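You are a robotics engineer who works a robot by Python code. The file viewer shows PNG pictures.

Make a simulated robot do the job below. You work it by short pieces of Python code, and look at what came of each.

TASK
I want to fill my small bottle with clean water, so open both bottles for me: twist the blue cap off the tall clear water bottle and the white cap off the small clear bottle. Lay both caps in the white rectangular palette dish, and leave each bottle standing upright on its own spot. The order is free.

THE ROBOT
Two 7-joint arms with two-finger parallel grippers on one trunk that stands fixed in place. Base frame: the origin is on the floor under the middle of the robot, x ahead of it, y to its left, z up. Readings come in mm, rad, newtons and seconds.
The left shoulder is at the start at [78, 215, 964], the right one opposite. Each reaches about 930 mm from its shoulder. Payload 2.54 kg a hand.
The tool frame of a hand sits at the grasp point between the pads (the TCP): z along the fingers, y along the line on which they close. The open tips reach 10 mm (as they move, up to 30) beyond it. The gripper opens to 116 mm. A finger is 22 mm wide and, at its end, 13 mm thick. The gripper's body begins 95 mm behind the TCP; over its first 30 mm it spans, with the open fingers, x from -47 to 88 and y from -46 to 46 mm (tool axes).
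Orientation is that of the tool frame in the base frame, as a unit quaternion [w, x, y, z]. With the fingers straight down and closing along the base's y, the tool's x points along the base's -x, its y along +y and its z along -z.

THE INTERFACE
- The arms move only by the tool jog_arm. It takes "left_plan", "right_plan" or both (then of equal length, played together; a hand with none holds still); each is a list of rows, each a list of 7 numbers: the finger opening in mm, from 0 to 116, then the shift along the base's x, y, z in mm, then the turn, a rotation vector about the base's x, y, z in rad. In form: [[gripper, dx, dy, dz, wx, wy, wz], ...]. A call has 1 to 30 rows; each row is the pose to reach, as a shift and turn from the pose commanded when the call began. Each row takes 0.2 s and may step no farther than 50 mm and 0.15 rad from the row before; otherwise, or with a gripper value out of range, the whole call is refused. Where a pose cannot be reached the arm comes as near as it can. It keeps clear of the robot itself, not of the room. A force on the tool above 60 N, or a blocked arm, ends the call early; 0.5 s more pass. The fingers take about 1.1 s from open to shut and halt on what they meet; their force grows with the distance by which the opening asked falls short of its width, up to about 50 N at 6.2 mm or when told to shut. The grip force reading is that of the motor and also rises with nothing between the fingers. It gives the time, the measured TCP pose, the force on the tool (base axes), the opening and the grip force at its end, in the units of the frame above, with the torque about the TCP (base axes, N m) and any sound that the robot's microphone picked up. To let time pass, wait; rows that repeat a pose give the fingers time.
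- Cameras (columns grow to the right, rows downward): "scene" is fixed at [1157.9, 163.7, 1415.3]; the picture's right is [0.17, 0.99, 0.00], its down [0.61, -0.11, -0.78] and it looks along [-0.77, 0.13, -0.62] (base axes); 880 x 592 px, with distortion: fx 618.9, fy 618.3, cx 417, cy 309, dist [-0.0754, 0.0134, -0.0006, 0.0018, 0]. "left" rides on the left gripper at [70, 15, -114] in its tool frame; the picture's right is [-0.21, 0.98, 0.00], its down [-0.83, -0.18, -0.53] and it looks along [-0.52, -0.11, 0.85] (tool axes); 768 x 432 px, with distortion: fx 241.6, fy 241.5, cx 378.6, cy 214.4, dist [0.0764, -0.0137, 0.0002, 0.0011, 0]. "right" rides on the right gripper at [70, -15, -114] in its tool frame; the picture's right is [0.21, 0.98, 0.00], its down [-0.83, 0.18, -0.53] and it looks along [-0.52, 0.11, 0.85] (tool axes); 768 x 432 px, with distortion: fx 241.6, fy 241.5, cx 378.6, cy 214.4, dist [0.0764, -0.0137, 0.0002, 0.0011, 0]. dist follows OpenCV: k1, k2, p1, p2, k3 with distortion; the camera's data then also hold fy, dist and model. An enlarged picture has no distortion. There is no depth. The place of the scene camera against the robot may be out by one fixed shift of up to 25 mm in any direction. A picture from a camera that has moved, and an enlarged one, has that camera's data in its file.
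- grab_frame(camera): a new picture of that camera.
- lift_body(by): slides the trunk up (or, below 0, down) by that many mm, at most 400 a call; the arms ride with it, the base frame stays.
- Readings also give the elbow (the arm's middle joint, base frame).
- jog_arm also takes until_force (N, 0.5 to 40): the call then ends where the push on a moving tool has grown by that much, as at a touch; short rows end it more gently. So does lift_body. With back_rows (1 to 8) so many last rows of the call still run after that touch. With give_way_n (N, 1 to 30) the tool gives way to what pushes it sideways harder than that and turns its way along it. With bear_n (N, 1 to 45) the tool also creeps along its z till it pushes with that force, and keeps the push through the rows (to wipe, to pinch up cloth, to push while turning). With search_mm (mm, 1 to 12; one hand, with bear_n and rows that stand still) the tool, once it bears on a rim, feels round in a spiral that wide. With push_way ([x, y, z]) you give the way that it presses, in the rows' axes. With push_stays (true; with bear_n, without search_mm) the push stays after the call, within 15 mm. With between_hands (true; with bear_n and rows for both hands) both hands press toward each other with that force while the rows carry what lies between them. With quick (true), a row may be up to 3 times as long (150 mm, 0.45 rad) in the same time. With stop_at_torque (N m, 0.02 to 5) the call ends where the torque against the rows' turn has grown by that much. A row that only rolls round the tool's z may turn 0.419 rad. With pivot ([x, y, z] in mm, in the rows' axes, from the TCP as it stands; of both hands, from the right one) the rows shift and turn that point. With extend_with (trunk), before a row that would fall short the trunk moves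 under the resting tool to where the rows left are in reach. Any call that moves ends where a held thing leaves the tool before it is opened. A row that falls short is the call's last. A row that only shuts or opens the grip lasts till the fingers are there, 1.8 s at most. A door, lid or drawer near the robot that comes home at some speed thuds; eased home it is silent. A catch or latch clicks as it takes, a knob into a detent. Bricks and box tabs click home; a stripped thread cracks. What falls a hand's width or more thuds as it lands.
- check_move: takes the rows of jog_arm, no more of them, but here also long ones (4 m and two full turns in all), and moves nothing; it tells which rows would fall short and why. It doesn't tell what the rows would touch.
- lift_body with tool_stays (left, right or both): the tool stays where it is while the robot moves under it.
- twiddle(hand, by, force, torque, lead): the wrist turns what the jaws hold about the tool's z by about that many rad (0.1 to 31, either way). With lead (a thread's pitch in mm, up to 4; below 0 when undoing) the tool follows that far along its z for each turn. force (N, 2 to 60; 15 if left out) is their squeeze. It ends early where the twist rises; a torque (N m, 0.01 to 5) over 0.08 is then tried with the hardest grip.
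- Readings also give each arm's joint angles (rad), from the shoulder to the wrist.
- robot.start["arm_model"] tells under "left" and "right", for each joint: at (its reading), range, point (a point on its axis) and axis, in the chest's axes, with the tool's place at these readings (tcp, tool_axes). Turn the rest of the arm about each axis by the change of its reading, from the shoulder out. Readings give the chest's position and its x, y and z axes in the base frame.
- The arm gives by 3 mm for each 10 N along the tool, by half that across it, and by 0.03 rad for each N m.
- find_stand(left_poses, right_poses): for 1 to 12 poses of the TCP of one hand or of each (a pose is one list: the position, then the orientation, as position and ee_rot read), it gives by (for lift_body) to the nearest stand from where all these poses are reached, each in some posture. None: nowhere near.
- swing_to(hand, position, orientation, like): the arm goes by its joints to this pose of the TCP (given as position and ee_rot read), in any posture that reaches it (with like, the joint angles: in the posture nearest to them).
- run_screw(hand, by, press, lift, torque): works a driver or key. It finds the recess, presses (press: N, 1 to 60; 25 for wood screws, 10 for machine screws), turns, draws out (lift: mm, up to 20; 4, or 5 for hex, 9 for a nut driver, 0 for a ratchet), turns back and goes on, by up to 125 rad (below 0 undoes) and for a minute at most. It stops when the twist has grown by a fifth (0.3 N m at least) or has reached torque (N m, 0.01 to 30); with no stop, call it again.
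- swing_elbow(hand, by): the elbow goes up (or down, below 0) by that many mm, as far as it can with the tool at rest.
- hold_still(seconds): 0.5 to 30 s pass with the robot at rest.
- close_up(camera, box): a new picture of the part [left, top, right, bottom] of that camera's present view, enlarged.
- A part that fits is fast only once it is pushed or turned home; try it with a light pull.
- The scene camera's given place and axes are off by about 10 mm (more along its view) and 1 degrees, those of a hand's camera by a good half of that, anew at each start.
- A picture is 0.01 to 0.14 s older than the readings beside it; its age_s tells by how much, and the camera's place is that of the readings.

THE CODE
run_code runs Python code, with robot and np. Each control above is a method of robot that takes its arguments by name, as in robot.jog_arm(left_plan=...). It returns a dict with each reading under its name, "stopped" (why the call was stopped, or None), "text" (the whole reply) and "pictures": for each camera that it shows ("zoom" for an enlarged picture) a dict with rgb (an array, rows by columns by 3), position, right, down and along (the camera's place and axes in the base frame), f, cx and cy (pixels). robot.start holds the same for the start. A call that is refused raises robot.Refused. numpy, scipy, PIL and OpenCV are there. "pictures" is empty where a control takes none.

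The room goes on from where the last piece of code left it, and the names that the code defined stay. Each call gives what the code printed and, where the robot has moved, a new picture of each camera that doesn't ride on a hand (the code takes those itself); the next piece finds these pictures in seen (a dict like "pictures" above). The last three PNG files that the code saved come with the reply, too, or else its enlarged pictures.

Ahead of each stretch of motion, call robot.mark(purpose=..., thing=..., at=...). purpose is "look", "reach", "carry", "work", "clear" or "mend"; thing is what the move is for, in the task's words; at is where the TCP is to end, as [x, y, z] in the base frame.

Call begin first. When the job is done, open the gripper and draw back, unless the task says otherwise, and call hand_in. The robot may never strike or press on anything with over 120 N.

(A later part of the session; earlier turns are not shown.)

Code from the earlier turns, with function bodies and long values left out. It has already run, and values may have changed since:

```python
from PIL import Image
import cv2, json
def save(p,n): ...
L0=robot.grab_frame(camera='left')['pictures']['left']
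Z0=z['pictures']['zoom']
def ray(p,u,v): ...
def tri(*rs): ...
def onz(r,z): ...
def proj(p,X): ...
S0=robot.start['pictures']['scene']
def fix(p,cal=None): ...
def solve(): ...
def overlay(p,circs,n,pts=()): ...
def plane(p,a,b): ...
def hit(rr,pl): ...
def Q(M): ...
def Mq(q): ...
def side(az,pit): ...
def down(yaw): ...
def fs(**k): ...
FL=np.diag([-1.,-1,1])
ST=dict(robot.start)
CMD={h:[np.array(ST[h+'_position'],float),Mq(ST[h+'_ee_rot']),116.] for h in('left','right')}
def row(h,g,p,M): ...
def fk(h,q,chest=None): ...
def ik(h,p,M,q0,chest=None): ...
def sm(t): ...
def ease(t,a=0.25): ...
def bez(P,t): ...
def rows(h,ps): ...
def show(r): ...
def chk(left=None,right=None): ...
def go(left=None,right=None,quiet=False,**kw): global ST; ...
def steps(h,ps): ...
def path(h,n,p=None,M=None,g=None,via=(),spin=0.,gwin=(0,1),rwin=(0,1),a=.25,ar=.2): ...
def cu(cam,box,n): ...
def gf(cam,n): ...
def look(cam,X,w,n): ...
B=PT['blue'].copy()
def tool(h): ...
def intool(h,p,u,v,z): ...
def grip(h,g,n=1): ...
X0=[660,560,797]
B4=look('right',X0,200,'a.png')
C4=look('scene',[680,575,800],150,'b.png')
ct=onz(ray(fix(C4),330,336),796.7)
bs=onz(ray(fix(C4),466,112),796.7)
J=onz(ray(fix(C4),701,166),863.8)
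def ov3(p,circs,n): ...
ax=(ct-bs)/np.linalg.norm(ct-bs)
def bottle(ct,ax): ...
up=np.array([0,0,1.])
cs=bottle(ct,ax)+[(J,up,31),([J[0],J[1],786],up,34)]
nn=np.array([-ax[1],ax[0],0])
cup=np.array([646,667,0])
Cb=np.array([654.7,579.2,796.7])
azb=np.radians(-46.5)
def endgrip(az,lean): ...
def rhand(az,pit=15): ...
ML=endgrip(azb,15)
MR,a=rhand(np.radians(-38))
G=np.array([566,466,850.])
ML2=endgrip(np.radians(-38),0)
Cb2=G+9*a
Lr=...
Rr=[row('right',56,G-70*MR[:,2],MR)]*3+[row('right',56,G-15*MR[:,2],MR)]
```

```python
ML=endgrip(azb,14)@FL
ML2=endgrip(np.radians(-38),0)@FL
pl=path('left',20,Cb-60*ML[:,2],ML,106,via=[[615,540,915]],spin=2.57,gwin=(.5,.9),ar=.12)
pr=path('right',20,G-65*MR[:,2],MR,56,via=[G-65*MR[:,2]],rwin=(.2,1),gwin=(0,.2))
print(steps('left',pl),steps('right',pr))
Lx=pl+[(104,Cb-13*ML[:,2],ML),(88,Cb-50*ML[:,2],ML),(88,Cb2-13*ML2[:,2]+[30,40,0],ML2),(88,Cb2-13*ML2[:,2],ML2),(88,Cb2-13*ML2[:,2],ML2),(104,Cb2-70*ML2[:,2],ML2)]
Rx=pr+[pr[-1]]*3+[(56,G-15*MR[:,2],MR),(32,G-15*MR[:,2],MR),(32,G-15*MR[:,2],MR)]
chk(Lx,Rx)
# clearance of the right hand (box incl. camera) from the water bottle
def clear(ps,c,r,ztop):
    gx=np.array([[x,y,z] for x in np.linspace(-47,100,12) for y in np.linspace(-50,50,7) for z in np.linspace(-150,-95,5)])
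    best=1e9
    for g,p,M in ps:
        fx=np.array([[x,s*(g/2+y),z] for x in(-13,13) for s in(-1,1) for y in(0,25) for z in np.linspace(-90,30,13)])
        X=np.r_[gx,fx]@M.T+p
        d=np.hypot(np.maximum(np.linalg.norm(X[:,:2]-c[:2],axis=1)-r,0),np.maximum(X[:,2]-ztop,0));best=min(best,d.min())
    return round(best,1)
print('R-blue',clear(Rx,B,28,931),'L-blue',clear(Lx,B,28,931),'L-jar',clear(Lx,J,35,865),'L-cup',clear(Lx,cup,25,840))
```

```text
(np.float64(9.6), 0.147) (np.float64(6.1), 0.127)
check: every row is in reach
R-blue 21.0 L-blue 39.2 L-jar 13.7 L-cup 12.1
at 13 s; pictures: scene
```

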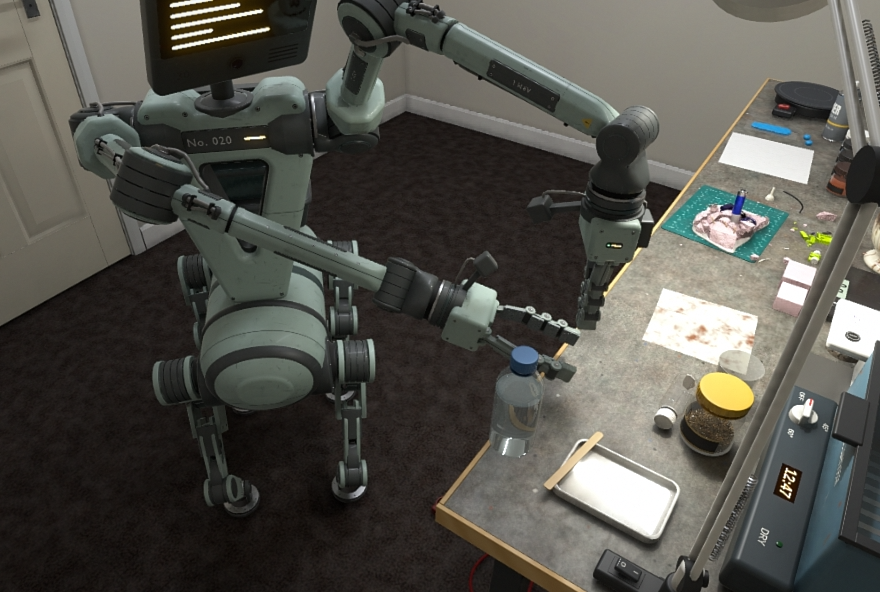

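```python
robot.mark(purpose='mend',thing='small clear bottle',at=list(map(float,Cb-13*ML[:,2])))
r=go(pl,pr)
A5=look('left',Cb,330,'a.png');B5=look('right',Cb+[0,0,15],260,'b.png');C5=look('scene',Cb+[0,0,25],200,'c.png')
```

```text
t 17.3 stopped None chest z 964.1
left [645.3, 569.3, 854.6] cmd [644.2 569.2 854.9] rerr [ 0.    -0.002 -0.002] F [0.8, -0.1, -0.3] T [-0.02, 0.02, 0.01] w 105.7 gf 0.0 
   q [1.979, 0.066, 1.915, 1.007, 1.087, 1.262, -0.236] elb [399.1, 258.1, 1096.1]
right [542.2, 408.8, 865.6] cmd [541.9 407.9 866.2] rerr [ 0.003 -0.006 -0.004] F [0.0, 0.1, 1.0] T [-0.01, 0.0, 0.01] w 54.8 gf 0.0 
   q [1.56, -0.162, -1.676, 1.368, 0.431, -0.382, -0.293] elb [419.3, -140.9, 960.6]
  > left joints allow a turn about the tool's z of: [2.967, -3.142]
  > right joints allow a turn about the tool's z of: [2.443, -4.538]
at 17 s; pictures: scene, a.png, b.png, c.png
```

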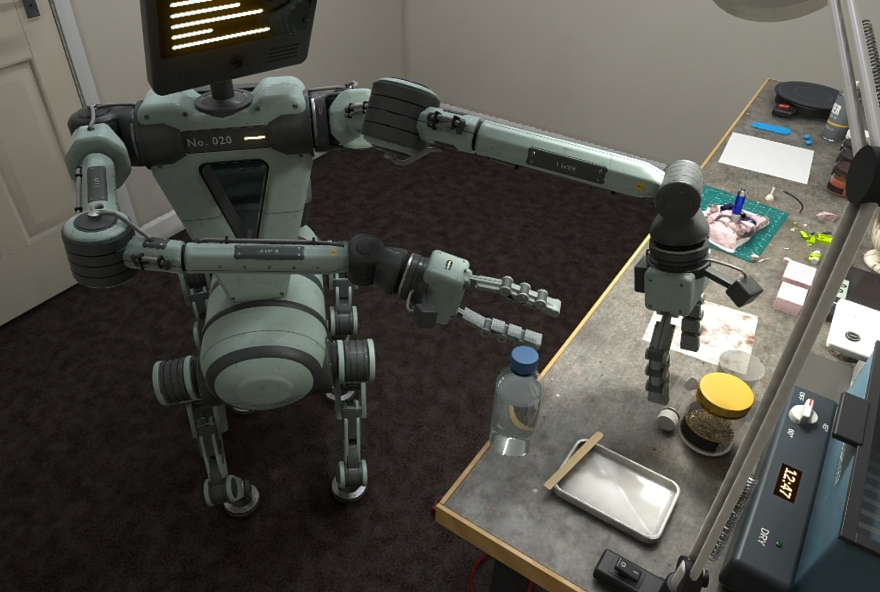

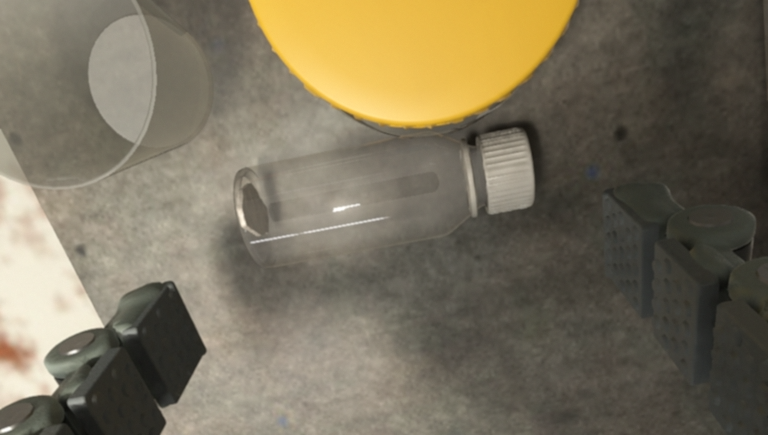

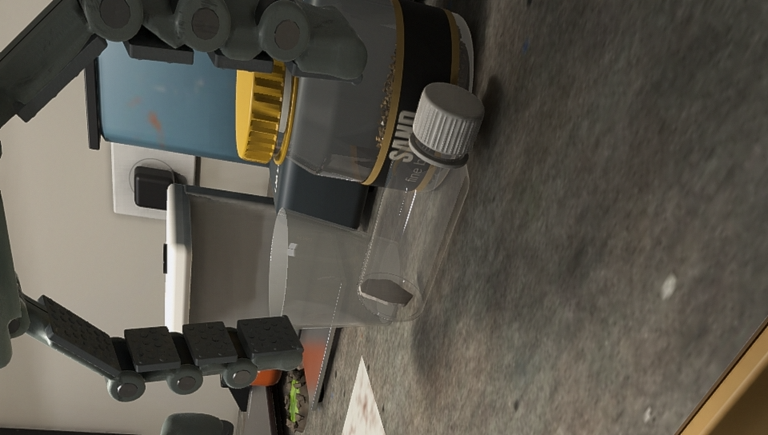

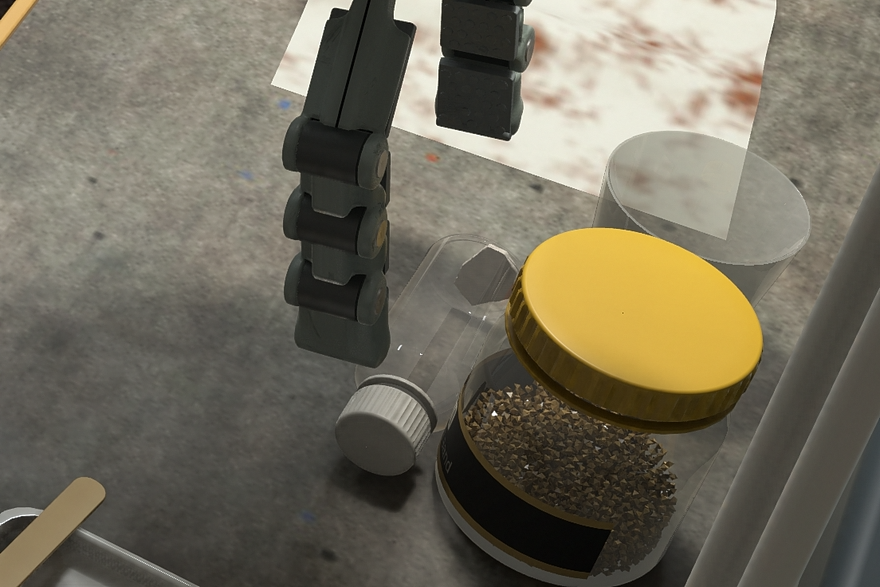

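```python
print(tri(ray(fix(A5),526,168),ray(fix(C5),376,440)))
ct=onz(ray(fix(A5),526,168),796.7);bs=onz(ray(fix(A5),250,217),796.7);print(ct,bs,np.linalg.norm(ct-bs),onz(ray(fix(C5),376,440),796.7),onz(ray(fix(C5),471,275),796.7))
ax=(ct-bs)/np.linalg.norm(ct-bs);print(np.degrees(np.arctan2(ax[1],ax[0])))
t,M=tool('left')
for o in([(A5,173,282),(C5,508,139)],[(A5,206,350),(C5,437,124),(B5,302,363)]):
    X,e=tri(*[ray(fix(p),u,v) for p,u,v in o]);print(e,M.T@(X-t))
ov3(A5,bottle(ct,ax),'a.png');ov3(C5,bottle(ct,ax),'b.png')
```

```text
(array([689.2, 549.5, 799.1]), [0.6, 0.6])
[689.8 549.5 796.7] [631.3 615.7 796.7] 88.344156569634 [686.9 550.7 796.7] [628.9 612.1 796.7]
-48.53342476732759
[0.8, 0.8] [ 10.3174574  -50.72599035  11.21177843]
[3.6, 0.7, 4.0] [-13.85380508 -56.47218227  15.04209807]
at 17 s; pictures: a.png, b.png
```

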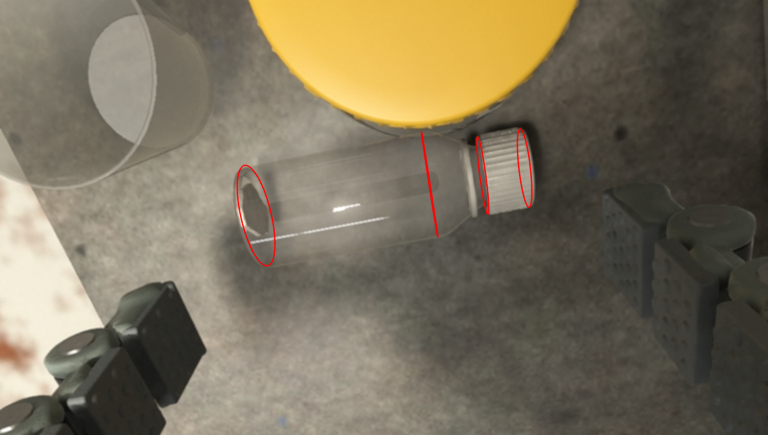

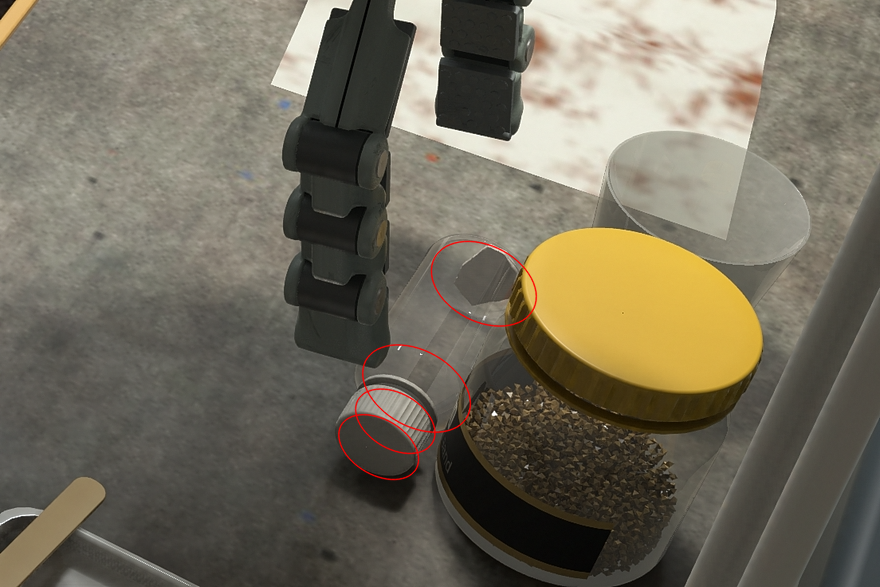

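```python
Cb=np.array([658.3,581.7,796.9]);ML=endgrip(np.radians(-48),14)@FL
tgt=Cb-13*ML[:,2]
pl=path('left',7,tgt,ML,100,gwin=(.6,1))
if chk(pl):
    robot.mark(purpose='mend',thing='small clear bottle',at=list(map(float,tgt)))
    r=go(pl)
    if not r['stopped'] and abs(r['left_ft_force'][2])<3:
        r=go(grip('left',84.5,2))
    A6=look('left',Cb,330,'a.png');B6=look('right',Cb,200,'b.png');C6=look('scene',Cb+[0,0,10],160,'c.png')
```

```text
check: every row is in reach
t 19.2 stopped None chest z 963.8
left [657.0, 580.3, 807.9] cmd [656.  579.6 809.5] rerr [-0.     0.004 -0.003] F [0.1, 0.3, 0.0] T [-0.03, -0.01, -0.03] w 99.7 gf 0.0 
   q [1.909, 0.124, 1.974, 0.939, 1.091, 1.201, -0.241] elb [406.6, 278.5, 1071.1]
right [542.2, 408.6, 865.2] cmd [541.9 407.9 866.2] rerr [ 0.002 -0.006 -0.005] F [0.0, -0.2, -0.2] T [0.02, 0.02, -0.02] w 54.8 gf 0.1 
   q [1.56, -0.162, -1.676, 1.37, 0.431, -0.38, -0.293] elb [419.3, -140.9, 960.6]
  > left joints allow a turn about the tool's z of: [2.967, -3.142]
t 24.5 stopped None chest z 963.8
left [656.9, 580.3, 808.0] cmd [656.  579.6 809.5] rerr [-0.002  0.003 -0.003] F [0.7, 0.4, 0.2] T [0.0, -0.01, -0.02] w 89.0 gf 19.1 
   q [1.909, 0.124, 1.972, 0.939, 1.091, 1.203, -0.241] elb [406.6, 278.5, 1071.1]
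right [542.2, 408.6, 865.2] cmd [541.9 407.9 866.2] rerr [ 0.002 -0.006 -0.005] F [-0.1, -0.3, 0.6] T [0.01, -0.02, -0.04] w 54.8 gf 0.1 
   q [1.56, -0.162, -1.676, 1.368, 0.431, -0.38, -0.293] elb [419.3, -140.9, 960.6]
  > left joints allow a turn about the tool's z of: [2.967, -3.142]
at 25 s; pictures: scene, a.png, b.png, c.png
```

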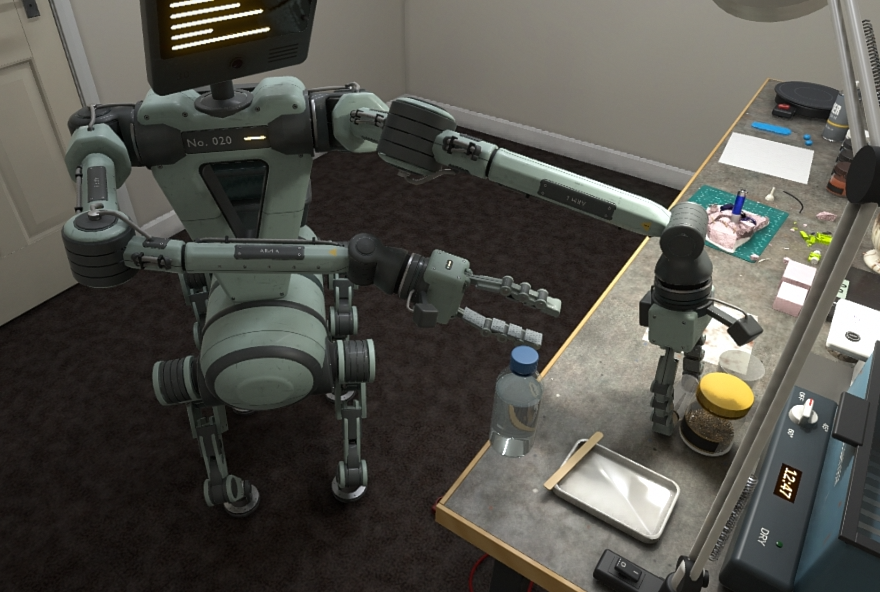

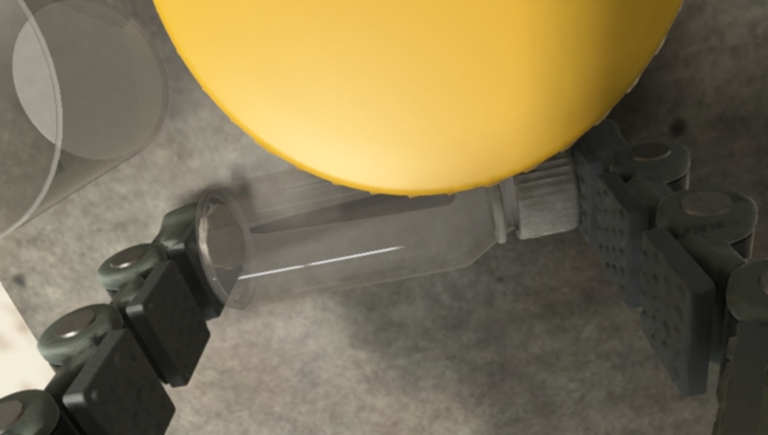

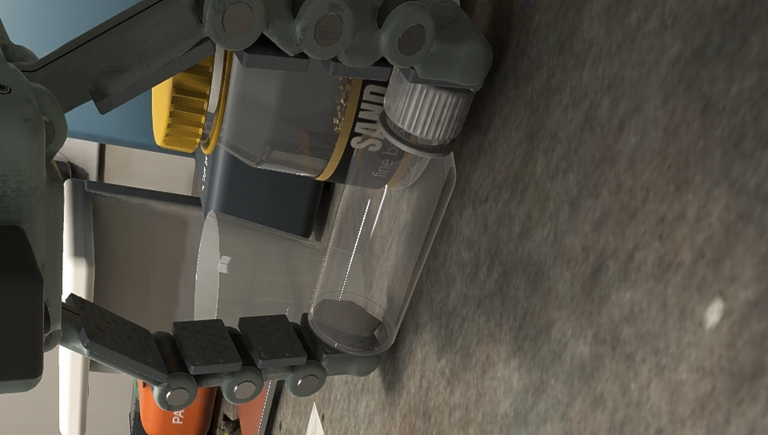

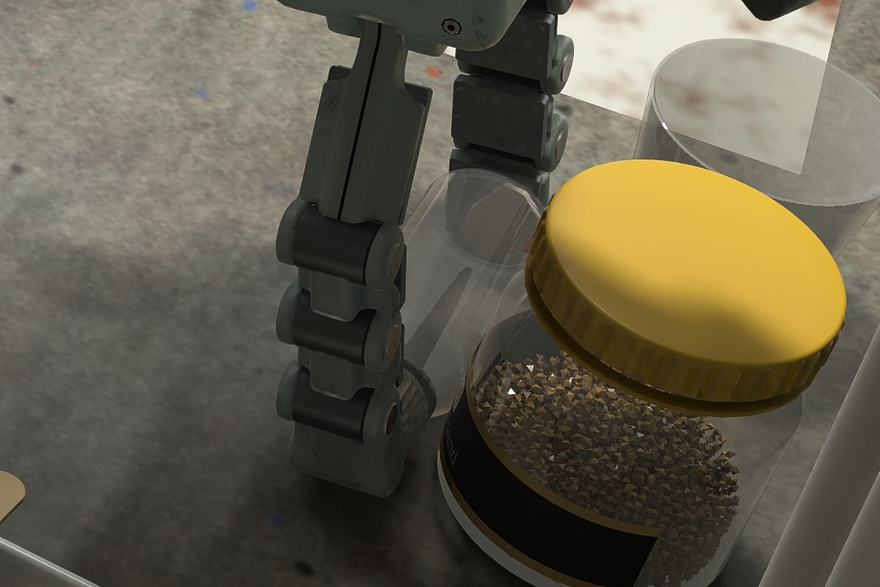

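```python
LG=Cb2-13*ML2[:,2]
mid=np.array([618,532,840.]);Mm=endgrip(np.radians(-43),7)@FL
pl=path('left',8,mid,Mm,via=[CMD['left'][0]+[-8,-8,20]])
robot.mark(purpose='mend',thing='small clear bottle',at=list(map(float,LG)))
r=go(pl)
t,M=tool('left');c=t+13*M[:,2]
A7=look('left',c,330,'a.png');B7=look('right',c,260,'b.png');C7=look('scene',c,160,'c.png')
```

```text
t 26.4 stopped None chest z 963.8
left [617.7, 534.3, 837.7] cmd [618. 532. 840.] rerr [-0.001 -0.005 -0.003] F [-0.1, 0.4, -0.2] T [0.03, -0.03, -0.01] w 89.0 gf 19.5 
   q [1.991, 0.01, 1.944, 1.105, 1.052, 1.332, -0.188] elb [397.7, 234.2, 1101.3]
right [542.1, 408.6, 865.2] cmd [541.9 407.9 866.2] rerr [ 0.002 -0.006 -0.005] F [-0.1, -0.2, -0.8] T [0.02, 0.01, -0.02] w 54.8 gf 0.0 
   q [1.56, -0.162, -1.676, 1.37, 0.431, -0.38, -0.293] elb [419.3, -140.9, 960.6]
  > left joints allow a turn about the tool's z of: [3.142, -3.142]
at 26 s; pictures: scene, a.png, b.png, c.png
```

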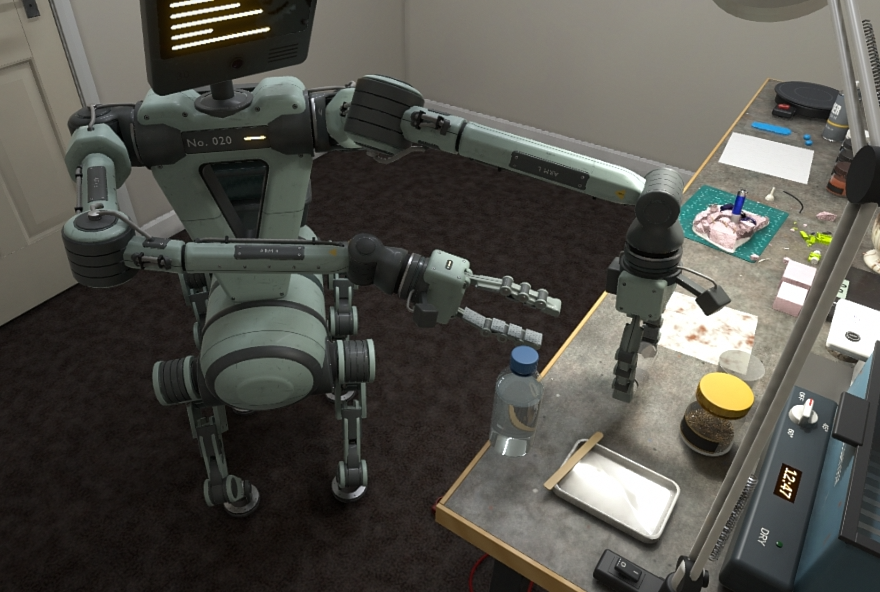

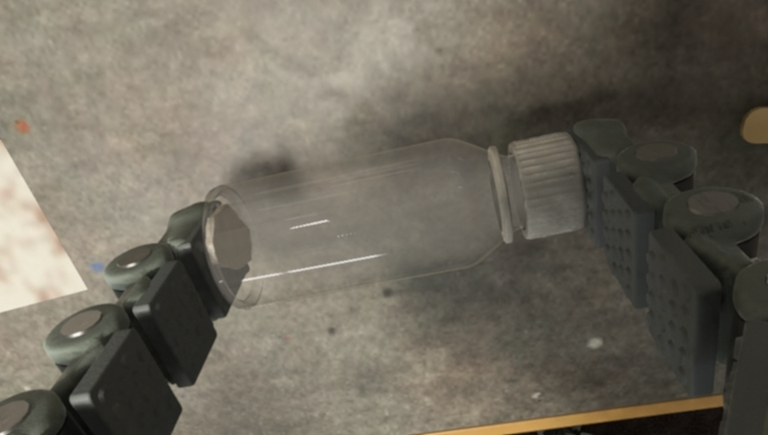

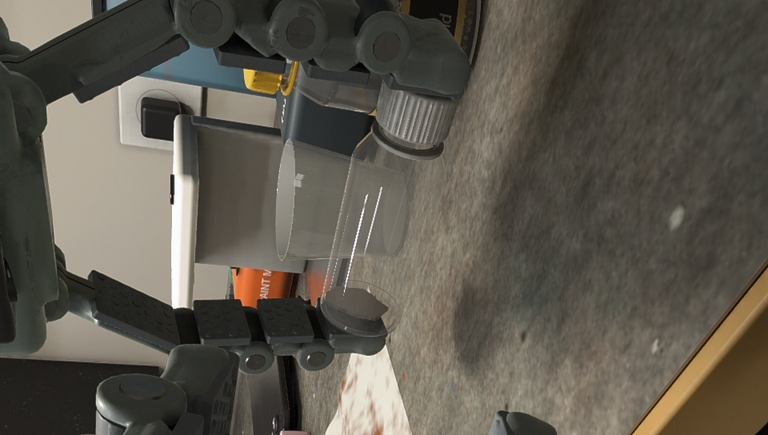

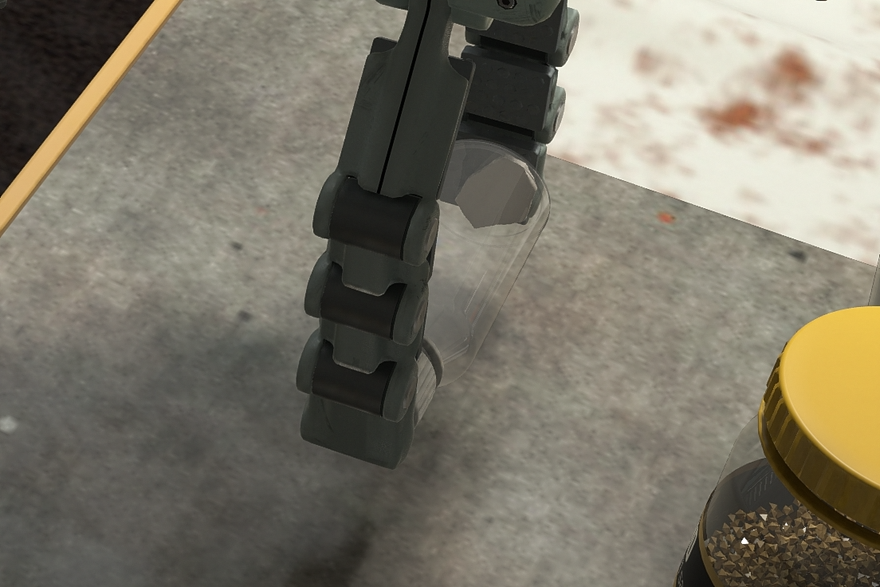

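```python
t,M=tool('left')
for o in([(A7,500,194),(B7,407,137)],[(A7,233,246),(B7,358,310),(C7,486,189)]):
    X,e=tri(*[ray(fix(p),u,v) for p,u,v in o]);print(X,e,(M.T@(X-t)).round(1))
LG=Cb2-11.5*ML2[:,2]
pl=path('left',10,LG,ML2,via=[LG+[22,30,0]]);pl+= [pl[-1]]*3
pr=[(56,CMD['right'][0],MR)]*4+path('right',9,G-14*MR[:,2],MR)
if chk(pl,pr):
    r=go(pl,pr)
    A8=look('left',G,330,'a.png');B8=look('right',G,330,'b.png');C8=look('scene',G,160,'c.png')
```

```text
[639.4 515.4 824.9] [0.8, 0.8] [-0.6 28.7 12.9]
[588.4 563.1 825.7] [1.6, 0.7, 1.1] [ -0.5 -41.1  11.9]
check: every row is in reach
t 29.4 stopped None chest z 963.8
left [573.3, 463.6, 860.2] cmd [573.1 460.5 861.5] rerr [-0.001 -0.003 -0.005] F [0.0, -0.5, -0.8] T [-0.01, 0.02, -0.01] w 89.0 gf 19.6 
   q [2.072, -0.157, 1.934, 1.325, 1.025, 1.452, -0.14] elb [388.8, 181.8, 1125.2]
right [559.5, 454.7, 851.6] cmd [560.8 453.5 853.5] rerr [ 0.003  0.001 -0.004] F [0.1, 0.6, -0.3] T [0.0, 0.0, 0.0] w 54.8 gf 0.0 
   q [1.562, -0.319, -1.73, 1.11, 0.497, -0.267, -0.316] elb [405.4, -85.6, 958.4]
  > left joints allow a turn about the tool's z of: [3.142, -3.142]
  > right joints allow a turn about the tool's z of: [4.363, -3.84]
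at 29 s; pictures: scene, a.png, b.png, c.png
```

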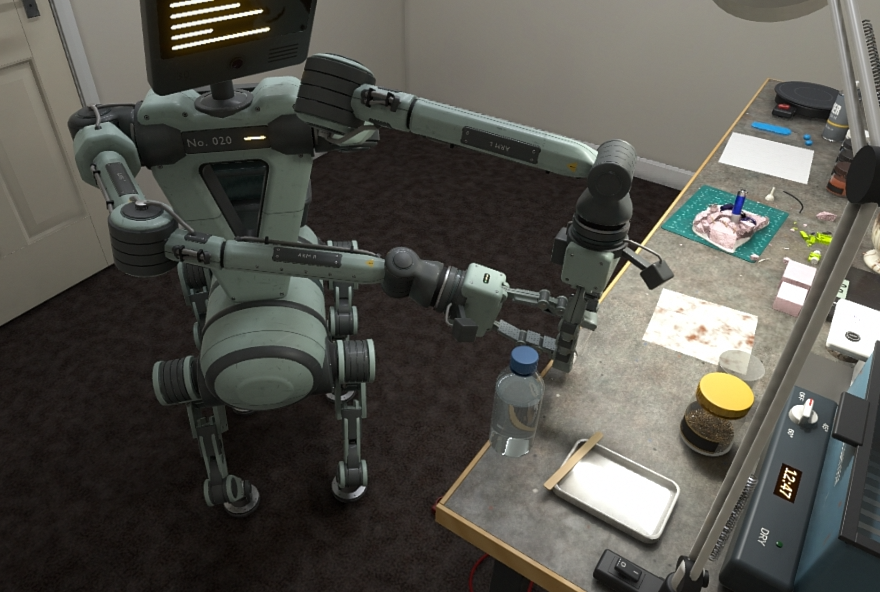

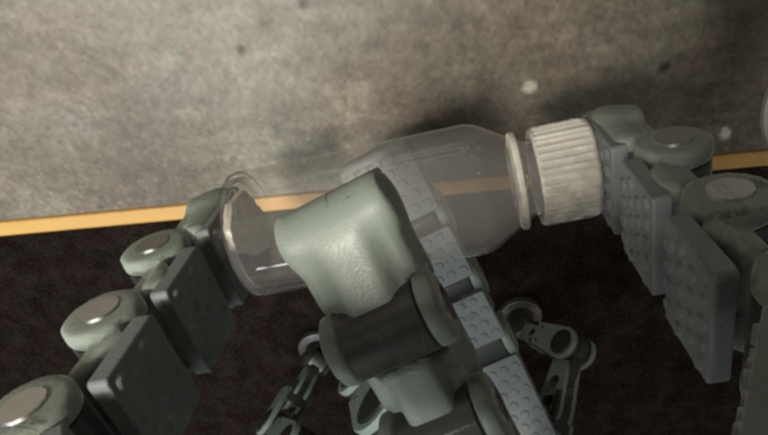

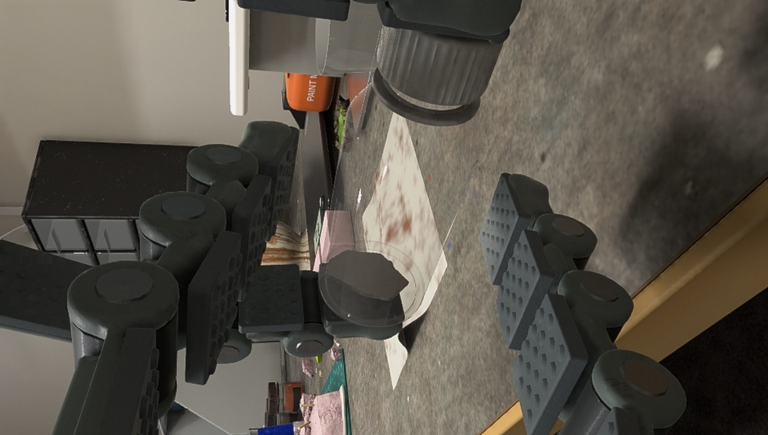

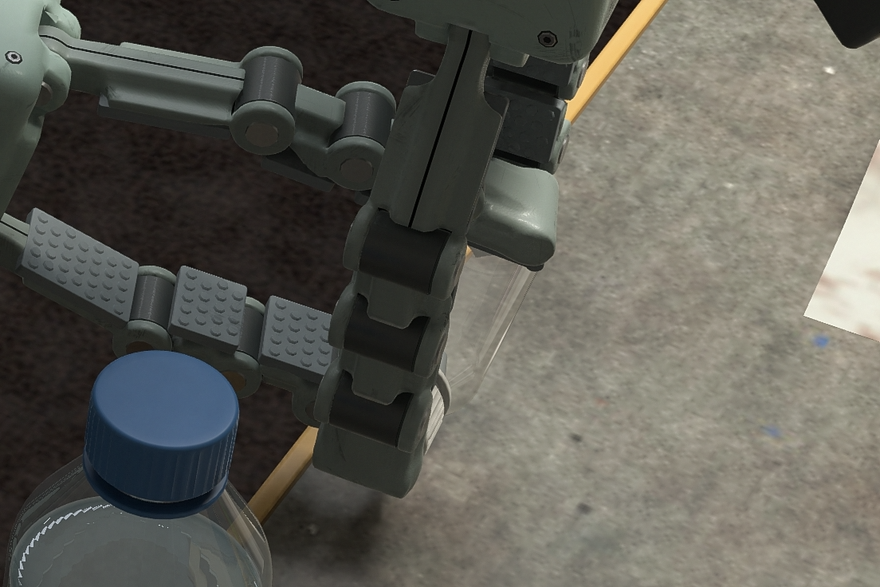

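```python
t,M=tool('left');c=t+12.4*M[:,2]-9*a;t2,M2=tool('right');print(M2.T@(c-t2))
robot.mark(purpose='mend',thing='small clear bottle',at=list(map(float,CMD['right'][0])))
r=go(right=grip('right',27,1))
A9=look('left',G,330,'a.png');B9=look('right',G,330,'b.png');C9=look('scene',G,160,'c.png')
```

```text
[ 0.63127307 -0.30616451 16.35841833]
t 30.7 stopped None chest z 963.8
left [573.3, 463.7, 860.4] cmd [573.1 460.5 861.5] rerr [-0.001 -0.003 -0.005] F [0.6, 0.7, 0.0] T [0.01, 0.01, -0.02] w 89.0 gf 20.1 
   q [2.072, -0.157, 1.934, 1.325, 1.025, 1.452, -0.138] elb [388.8, 181.8, 1125.2]
right [559.4, 454.6, 851.2] cmd [560.8 453.5 853.5] rerr [ 0.003  0.001 -0.004] F [0.0, 0.2, 0.6] T [0.0, 0.01, 0.03] w 31.2 gf 23.7 
   q [1.56, -0.319, -1.73, 1.11, 0.497, -0.267, -0.316] elb [405.4, -85.6, 958.4]
  > right joints allow a turn about the tool's z of: [4.363, -3.84]
at 31 s; pictures: scene, a.png, b.png, c.png
```

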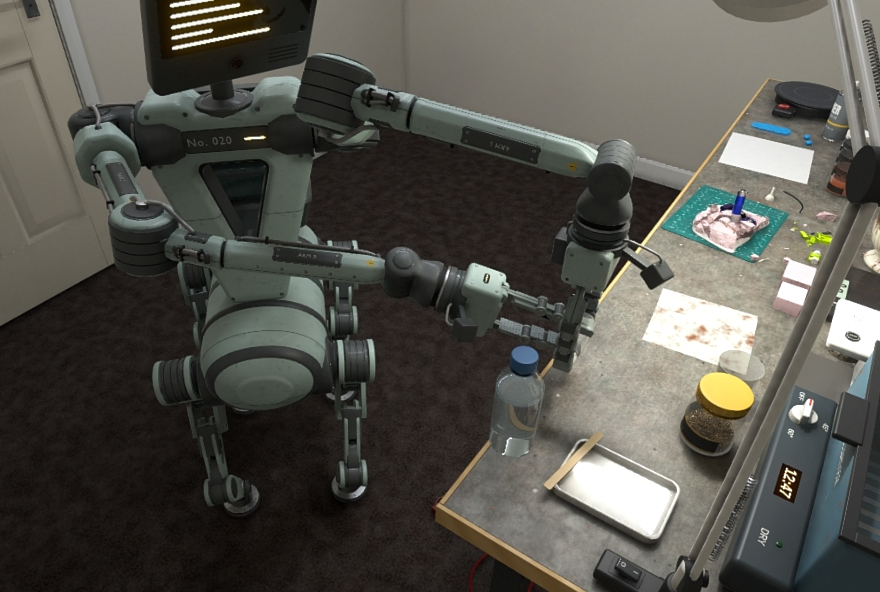

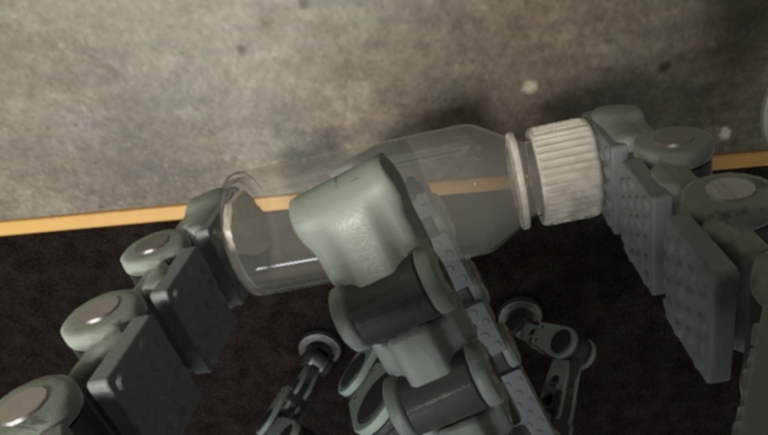

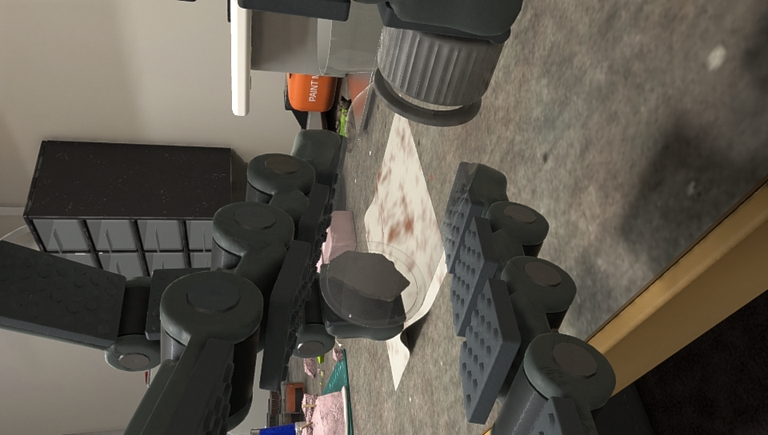

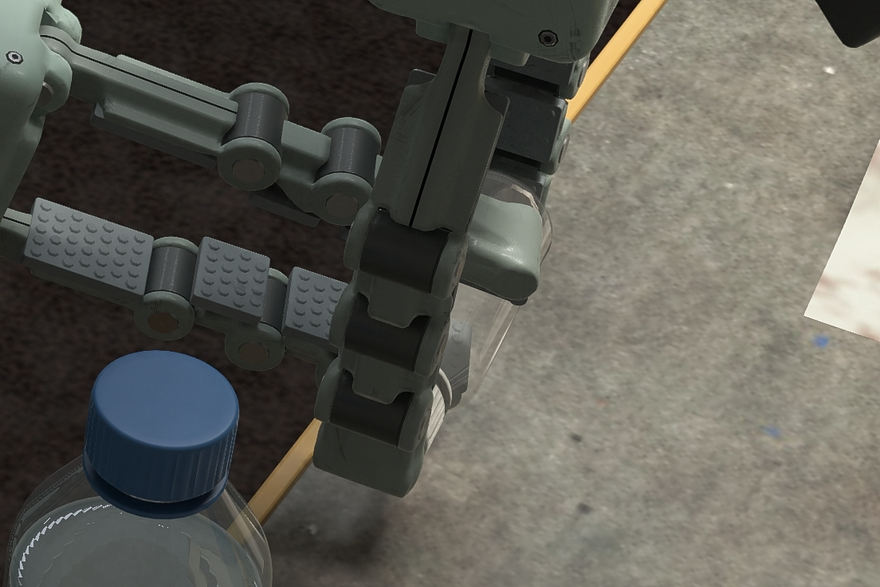

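```python
def chain(h,*segs):
    keep=CMD[h];out=[]
    for k in segs:
        ps=path(h,**k);out+=ps;CMD[h]=[ps[-1][1],ps[-1][2],ps[-1][0]]
    CMD[h]=keep;return out
HM=side(70,15);H=np.array([575,470,820.])
robot.mark(purpose='mend',thing='small clear bottle',at=list(map(float,H-16*HM[:,2])))
r=go(grip('left',102),quiet=True)
pl=chain('left',dict(n=5,p=CMD['left'][0]+[0,0,70]),dict(n=22,p=[H[0],H[1]-2,925],M=down(-5.06),g=42,spin=-2.83,via=[[574,464,950]],gwin=(0,.4),ar=.1))
pr=chain('right',dict(n=5),dict(n=16,p=H-16*HM[:,2],M=HM,rwin=(0,.9)),dict(n=6))
print(steps('left',pl),steps('right',pr),clear(pr,B,28,931),clear(pl,B,28,931))
if r['right_gripper_width']>29 and chk(pl,pr):
    r=go(pl,pr)
    A10=look('left',H+[0,0,40],200,'a.png');B10=look('right',H+[0,0,15],380,'b.png');C10=look('scene',H+[0,0,15],150,'c.png')
```

```text
(np.float64(18.7), 0.143) (np.float64(2.6), 0.143) 12.6 40.2
check: every row is in reach
t 37.4 stopped None chest z 965.4
left [576.7, 469.2, 924.9] cmd [575. 468. 925.] rerr [ 0.002  0.001 -0.005] F [0.1, -0.6, -0.3] T [-0.02, -0.02, -0.01] w 41.9 gf 0.1 
   q [2.375, 0.026, 2.32, 1.199, 0.527, 1.379, -2.705] elb [333.0, 239.2, 1207.0]
right [569.2, 454.6, 822.3] cmd [569.7 455.5 824.1] rerr [0.004 0.003 0.004] F [-0.2, -0.9, -0.4] T [0.0, 0.02, 0.02] w 31.2 gf 23.2 
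   q [1.665, -0.379, -1.984, 1.023, -0.272, -0.122, -0.942] elb [398.6, -67.5, 985.6]
  > left joints allow a turn about the tool's z of: [0.349, -5.934]
  > right joints allow a turn about the tool's z of: [6.283, -2.618]
at 37 s; pictures: scene, a.png, b.png, c.png
```

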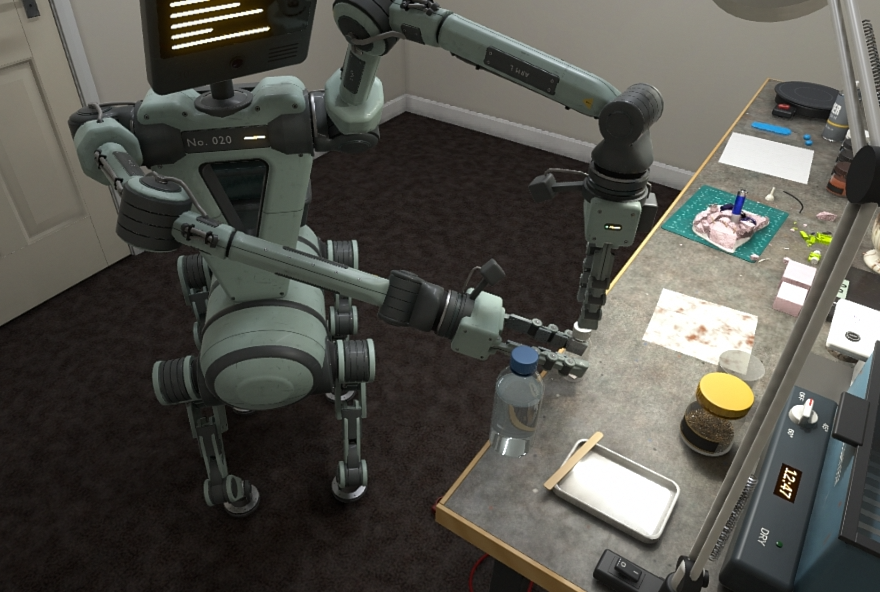

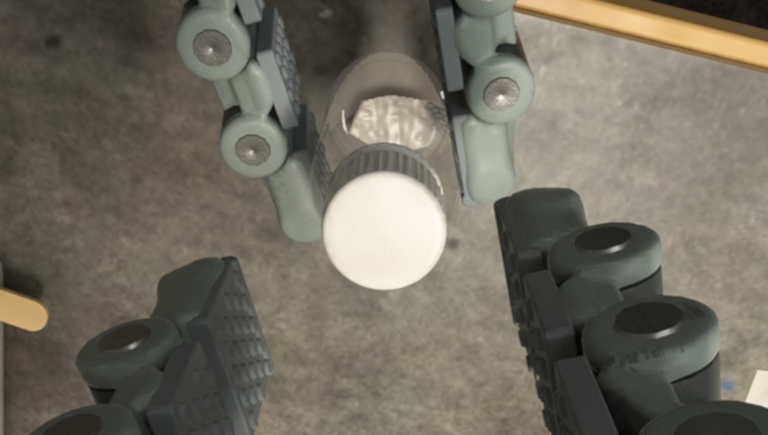

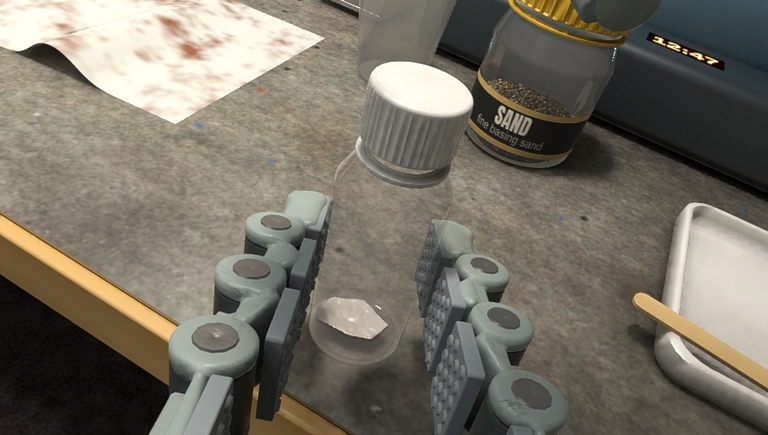

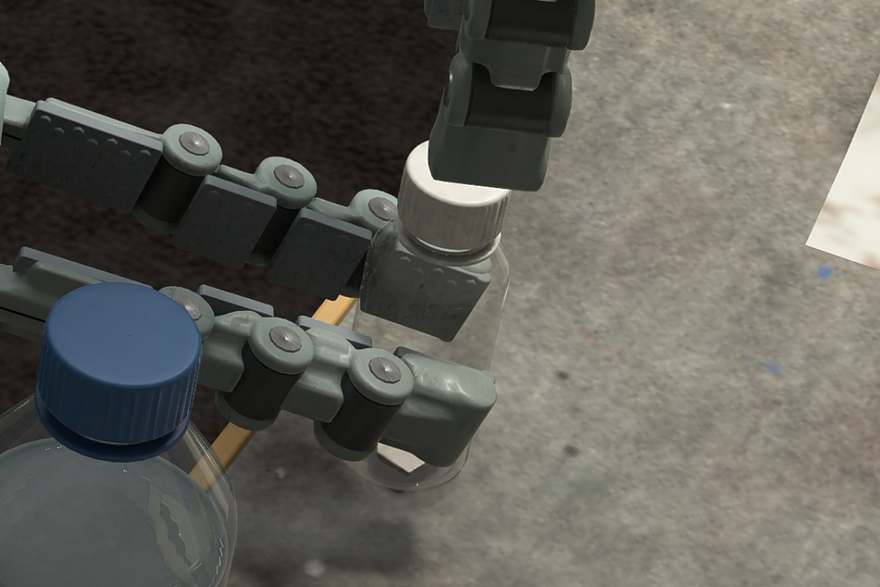

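```python
X,e=tri(ray(fix(A10),384.5,230),ray(fix(B10),421,88));print(X,e,tri(ray(fix(A10),384.5,230),ray(fix(B10),421,88),ray(fix(C10),458,172)))
for h in('left','right'):
    t,M=tool(h);print(h,M.T@(X-t))
ov3(A10,bottle(X,up),'a.png');ov3(B10,bottle(X,up),'b.png');ov3(C10,bottle(X,up)+[(B,up,15)],'c.png')
```

```text
[573.8 467.9 873. ] [0.2, 0.2] (array([574.2, 468.3, 872.4]), [0.4, 0.4, 0.3])
left [ 2.2809535   2.18744429 51.90108225]
right [52.61217977 -0.35798683  0.60859305]
at 37 s; pictures: a.png, b.png, c.png
```

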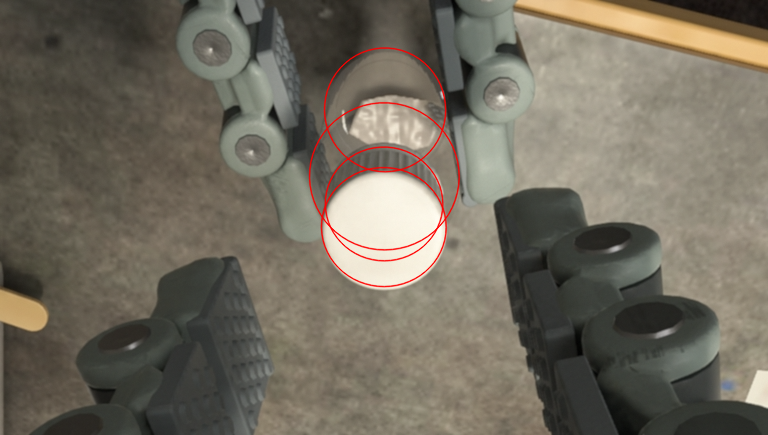

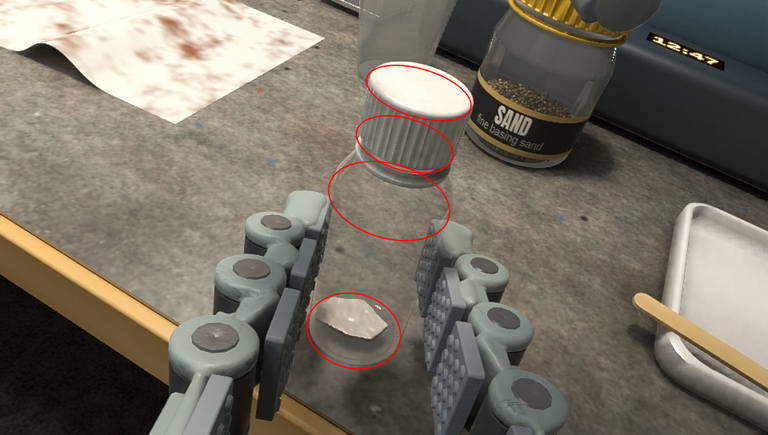

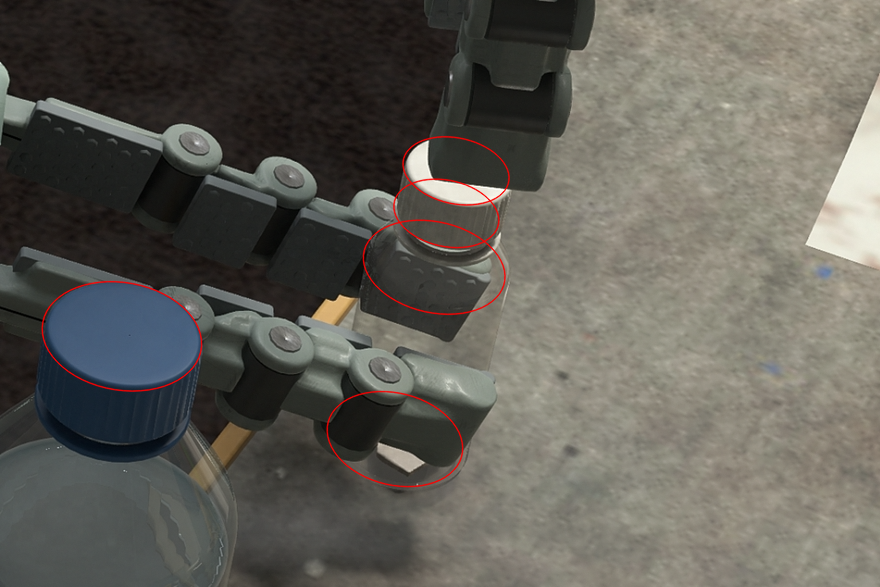

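```python
robot.mark(purpose='carry',thing='small clear bottle',at=list(map(float,CMD['right'][0]-[0,0,3.5])))
t,M=tool('left');d=M@np.array([1.1,1.5,0])
tgt=CMD['left'][0]+d;tgt[2]=869+16.3
pl=path('left',8,tgt,g=35)
pr=chain('right',dict(n=4,p=CMD['right'][0]-[0,0,3.5]),dict(n=1,g=24),dict(n=3))
if chk(pl,pr):
    robot.mark(purpose='reach',thing='white cap',at=list(map(float,tgt)))
    r=go(pl,pr)
    X=np.array([574,468,866.])
    A11=look('left',X,160,'a.png');B11=look('right',X,200,'b.png');C11=look('scene',X-[0,0,30],150,'c.png')
```

```text
check: every row is in reach
t 39.2 stopped None chest z 965.4
left [573.4, 467.7, 884.7] cmd [573.2 467.5 885.3] rerr [-0.001  0.002 -0.005] F [-0.6, 0.0, 0.1] T [-0.02, 0.01, -0.02] w 35.7 gf 0.0 
   q [2.344, 0.019, 2.34, 1.276, 0.552, 1.285, -2.728] elb [338.7, 234.9, 1200.9]
right [569.9, 455.2, 819.3] cmd [569.7 455.5 820.6] rerr [ 0.007 -0.     0.002] F [-0.1, 0.1, 2.4] T [0.07, -0.01, 0.01] w 31.2 gf 47.9 
   q [1.649, -0.38, -1.979, 1.012, -0.284, -0.12, -0.948] elb [393.7, -67.6, 982.9]
  > left joints allow a turn about the tool's z of: [0.349, -5.934]
  > right joints allow a turn about the tool's z of: [6.283, -2.618]
at 39 s; pictures: scene, a.png, b.png, c.png
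```

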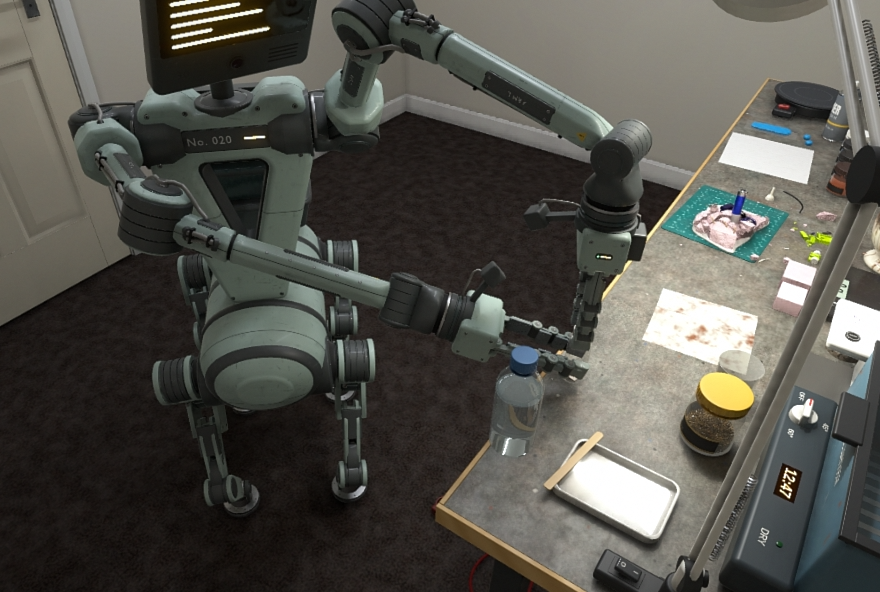

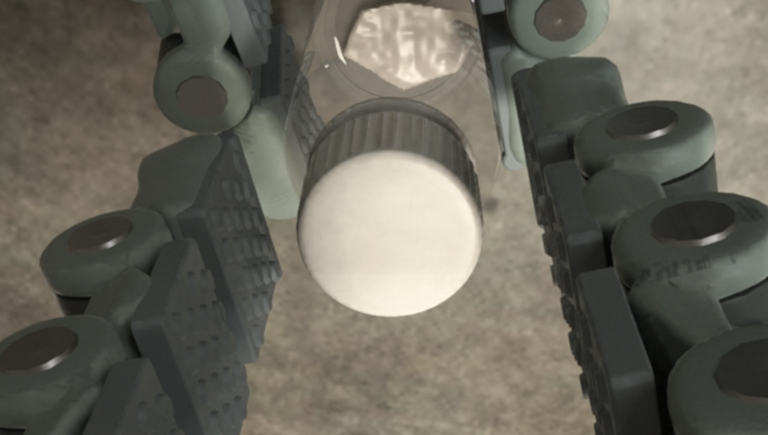

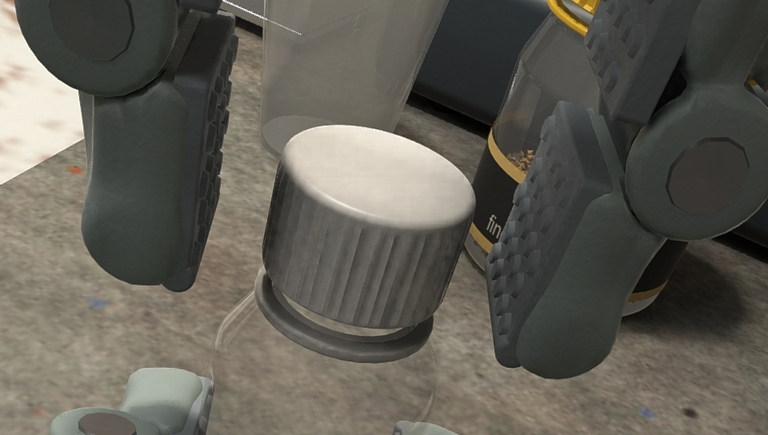

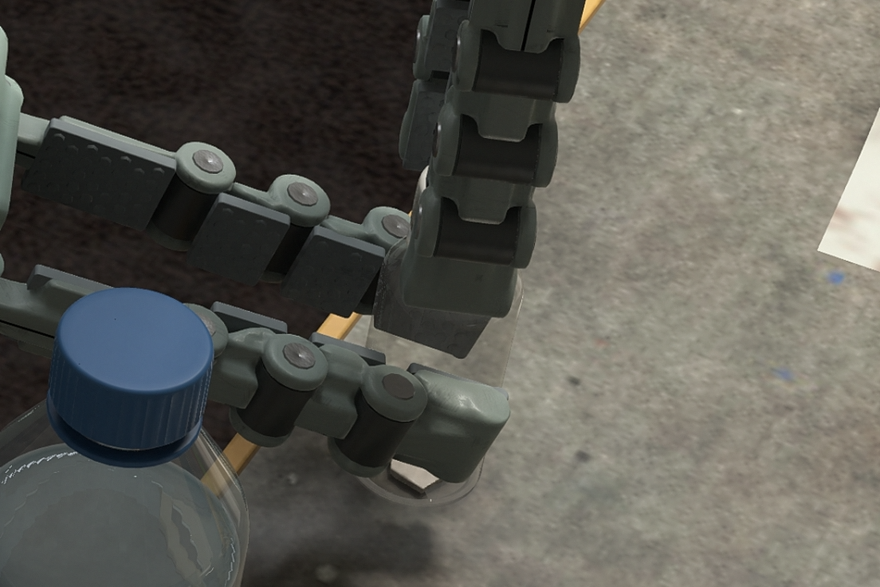

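```python
t,M=tool('left')
for o in([(A11,391,233),(B11,378,177)],[(A11,233,137),(B11,505,366)],[(A11,513,77),(B11,190,290)]):
    X,e=tri(*[ray(fix(p),u,v) for p,u,v in o]);print(X,e,(M.T@(X-t)).round(1))
```

```text
[572.6 468.6 870.2] [0.6, 0.6] [-0.6  1.  14.5]
[586.5 451.2 856.9] [0.3, 0.3] [ 10.9 -18.   27.8]
[551.2 463.5 857.8] [0.6, 0.6] [11.6 19.4 26.9]
at 39 s; pictures: none, as the robot has not moved
```

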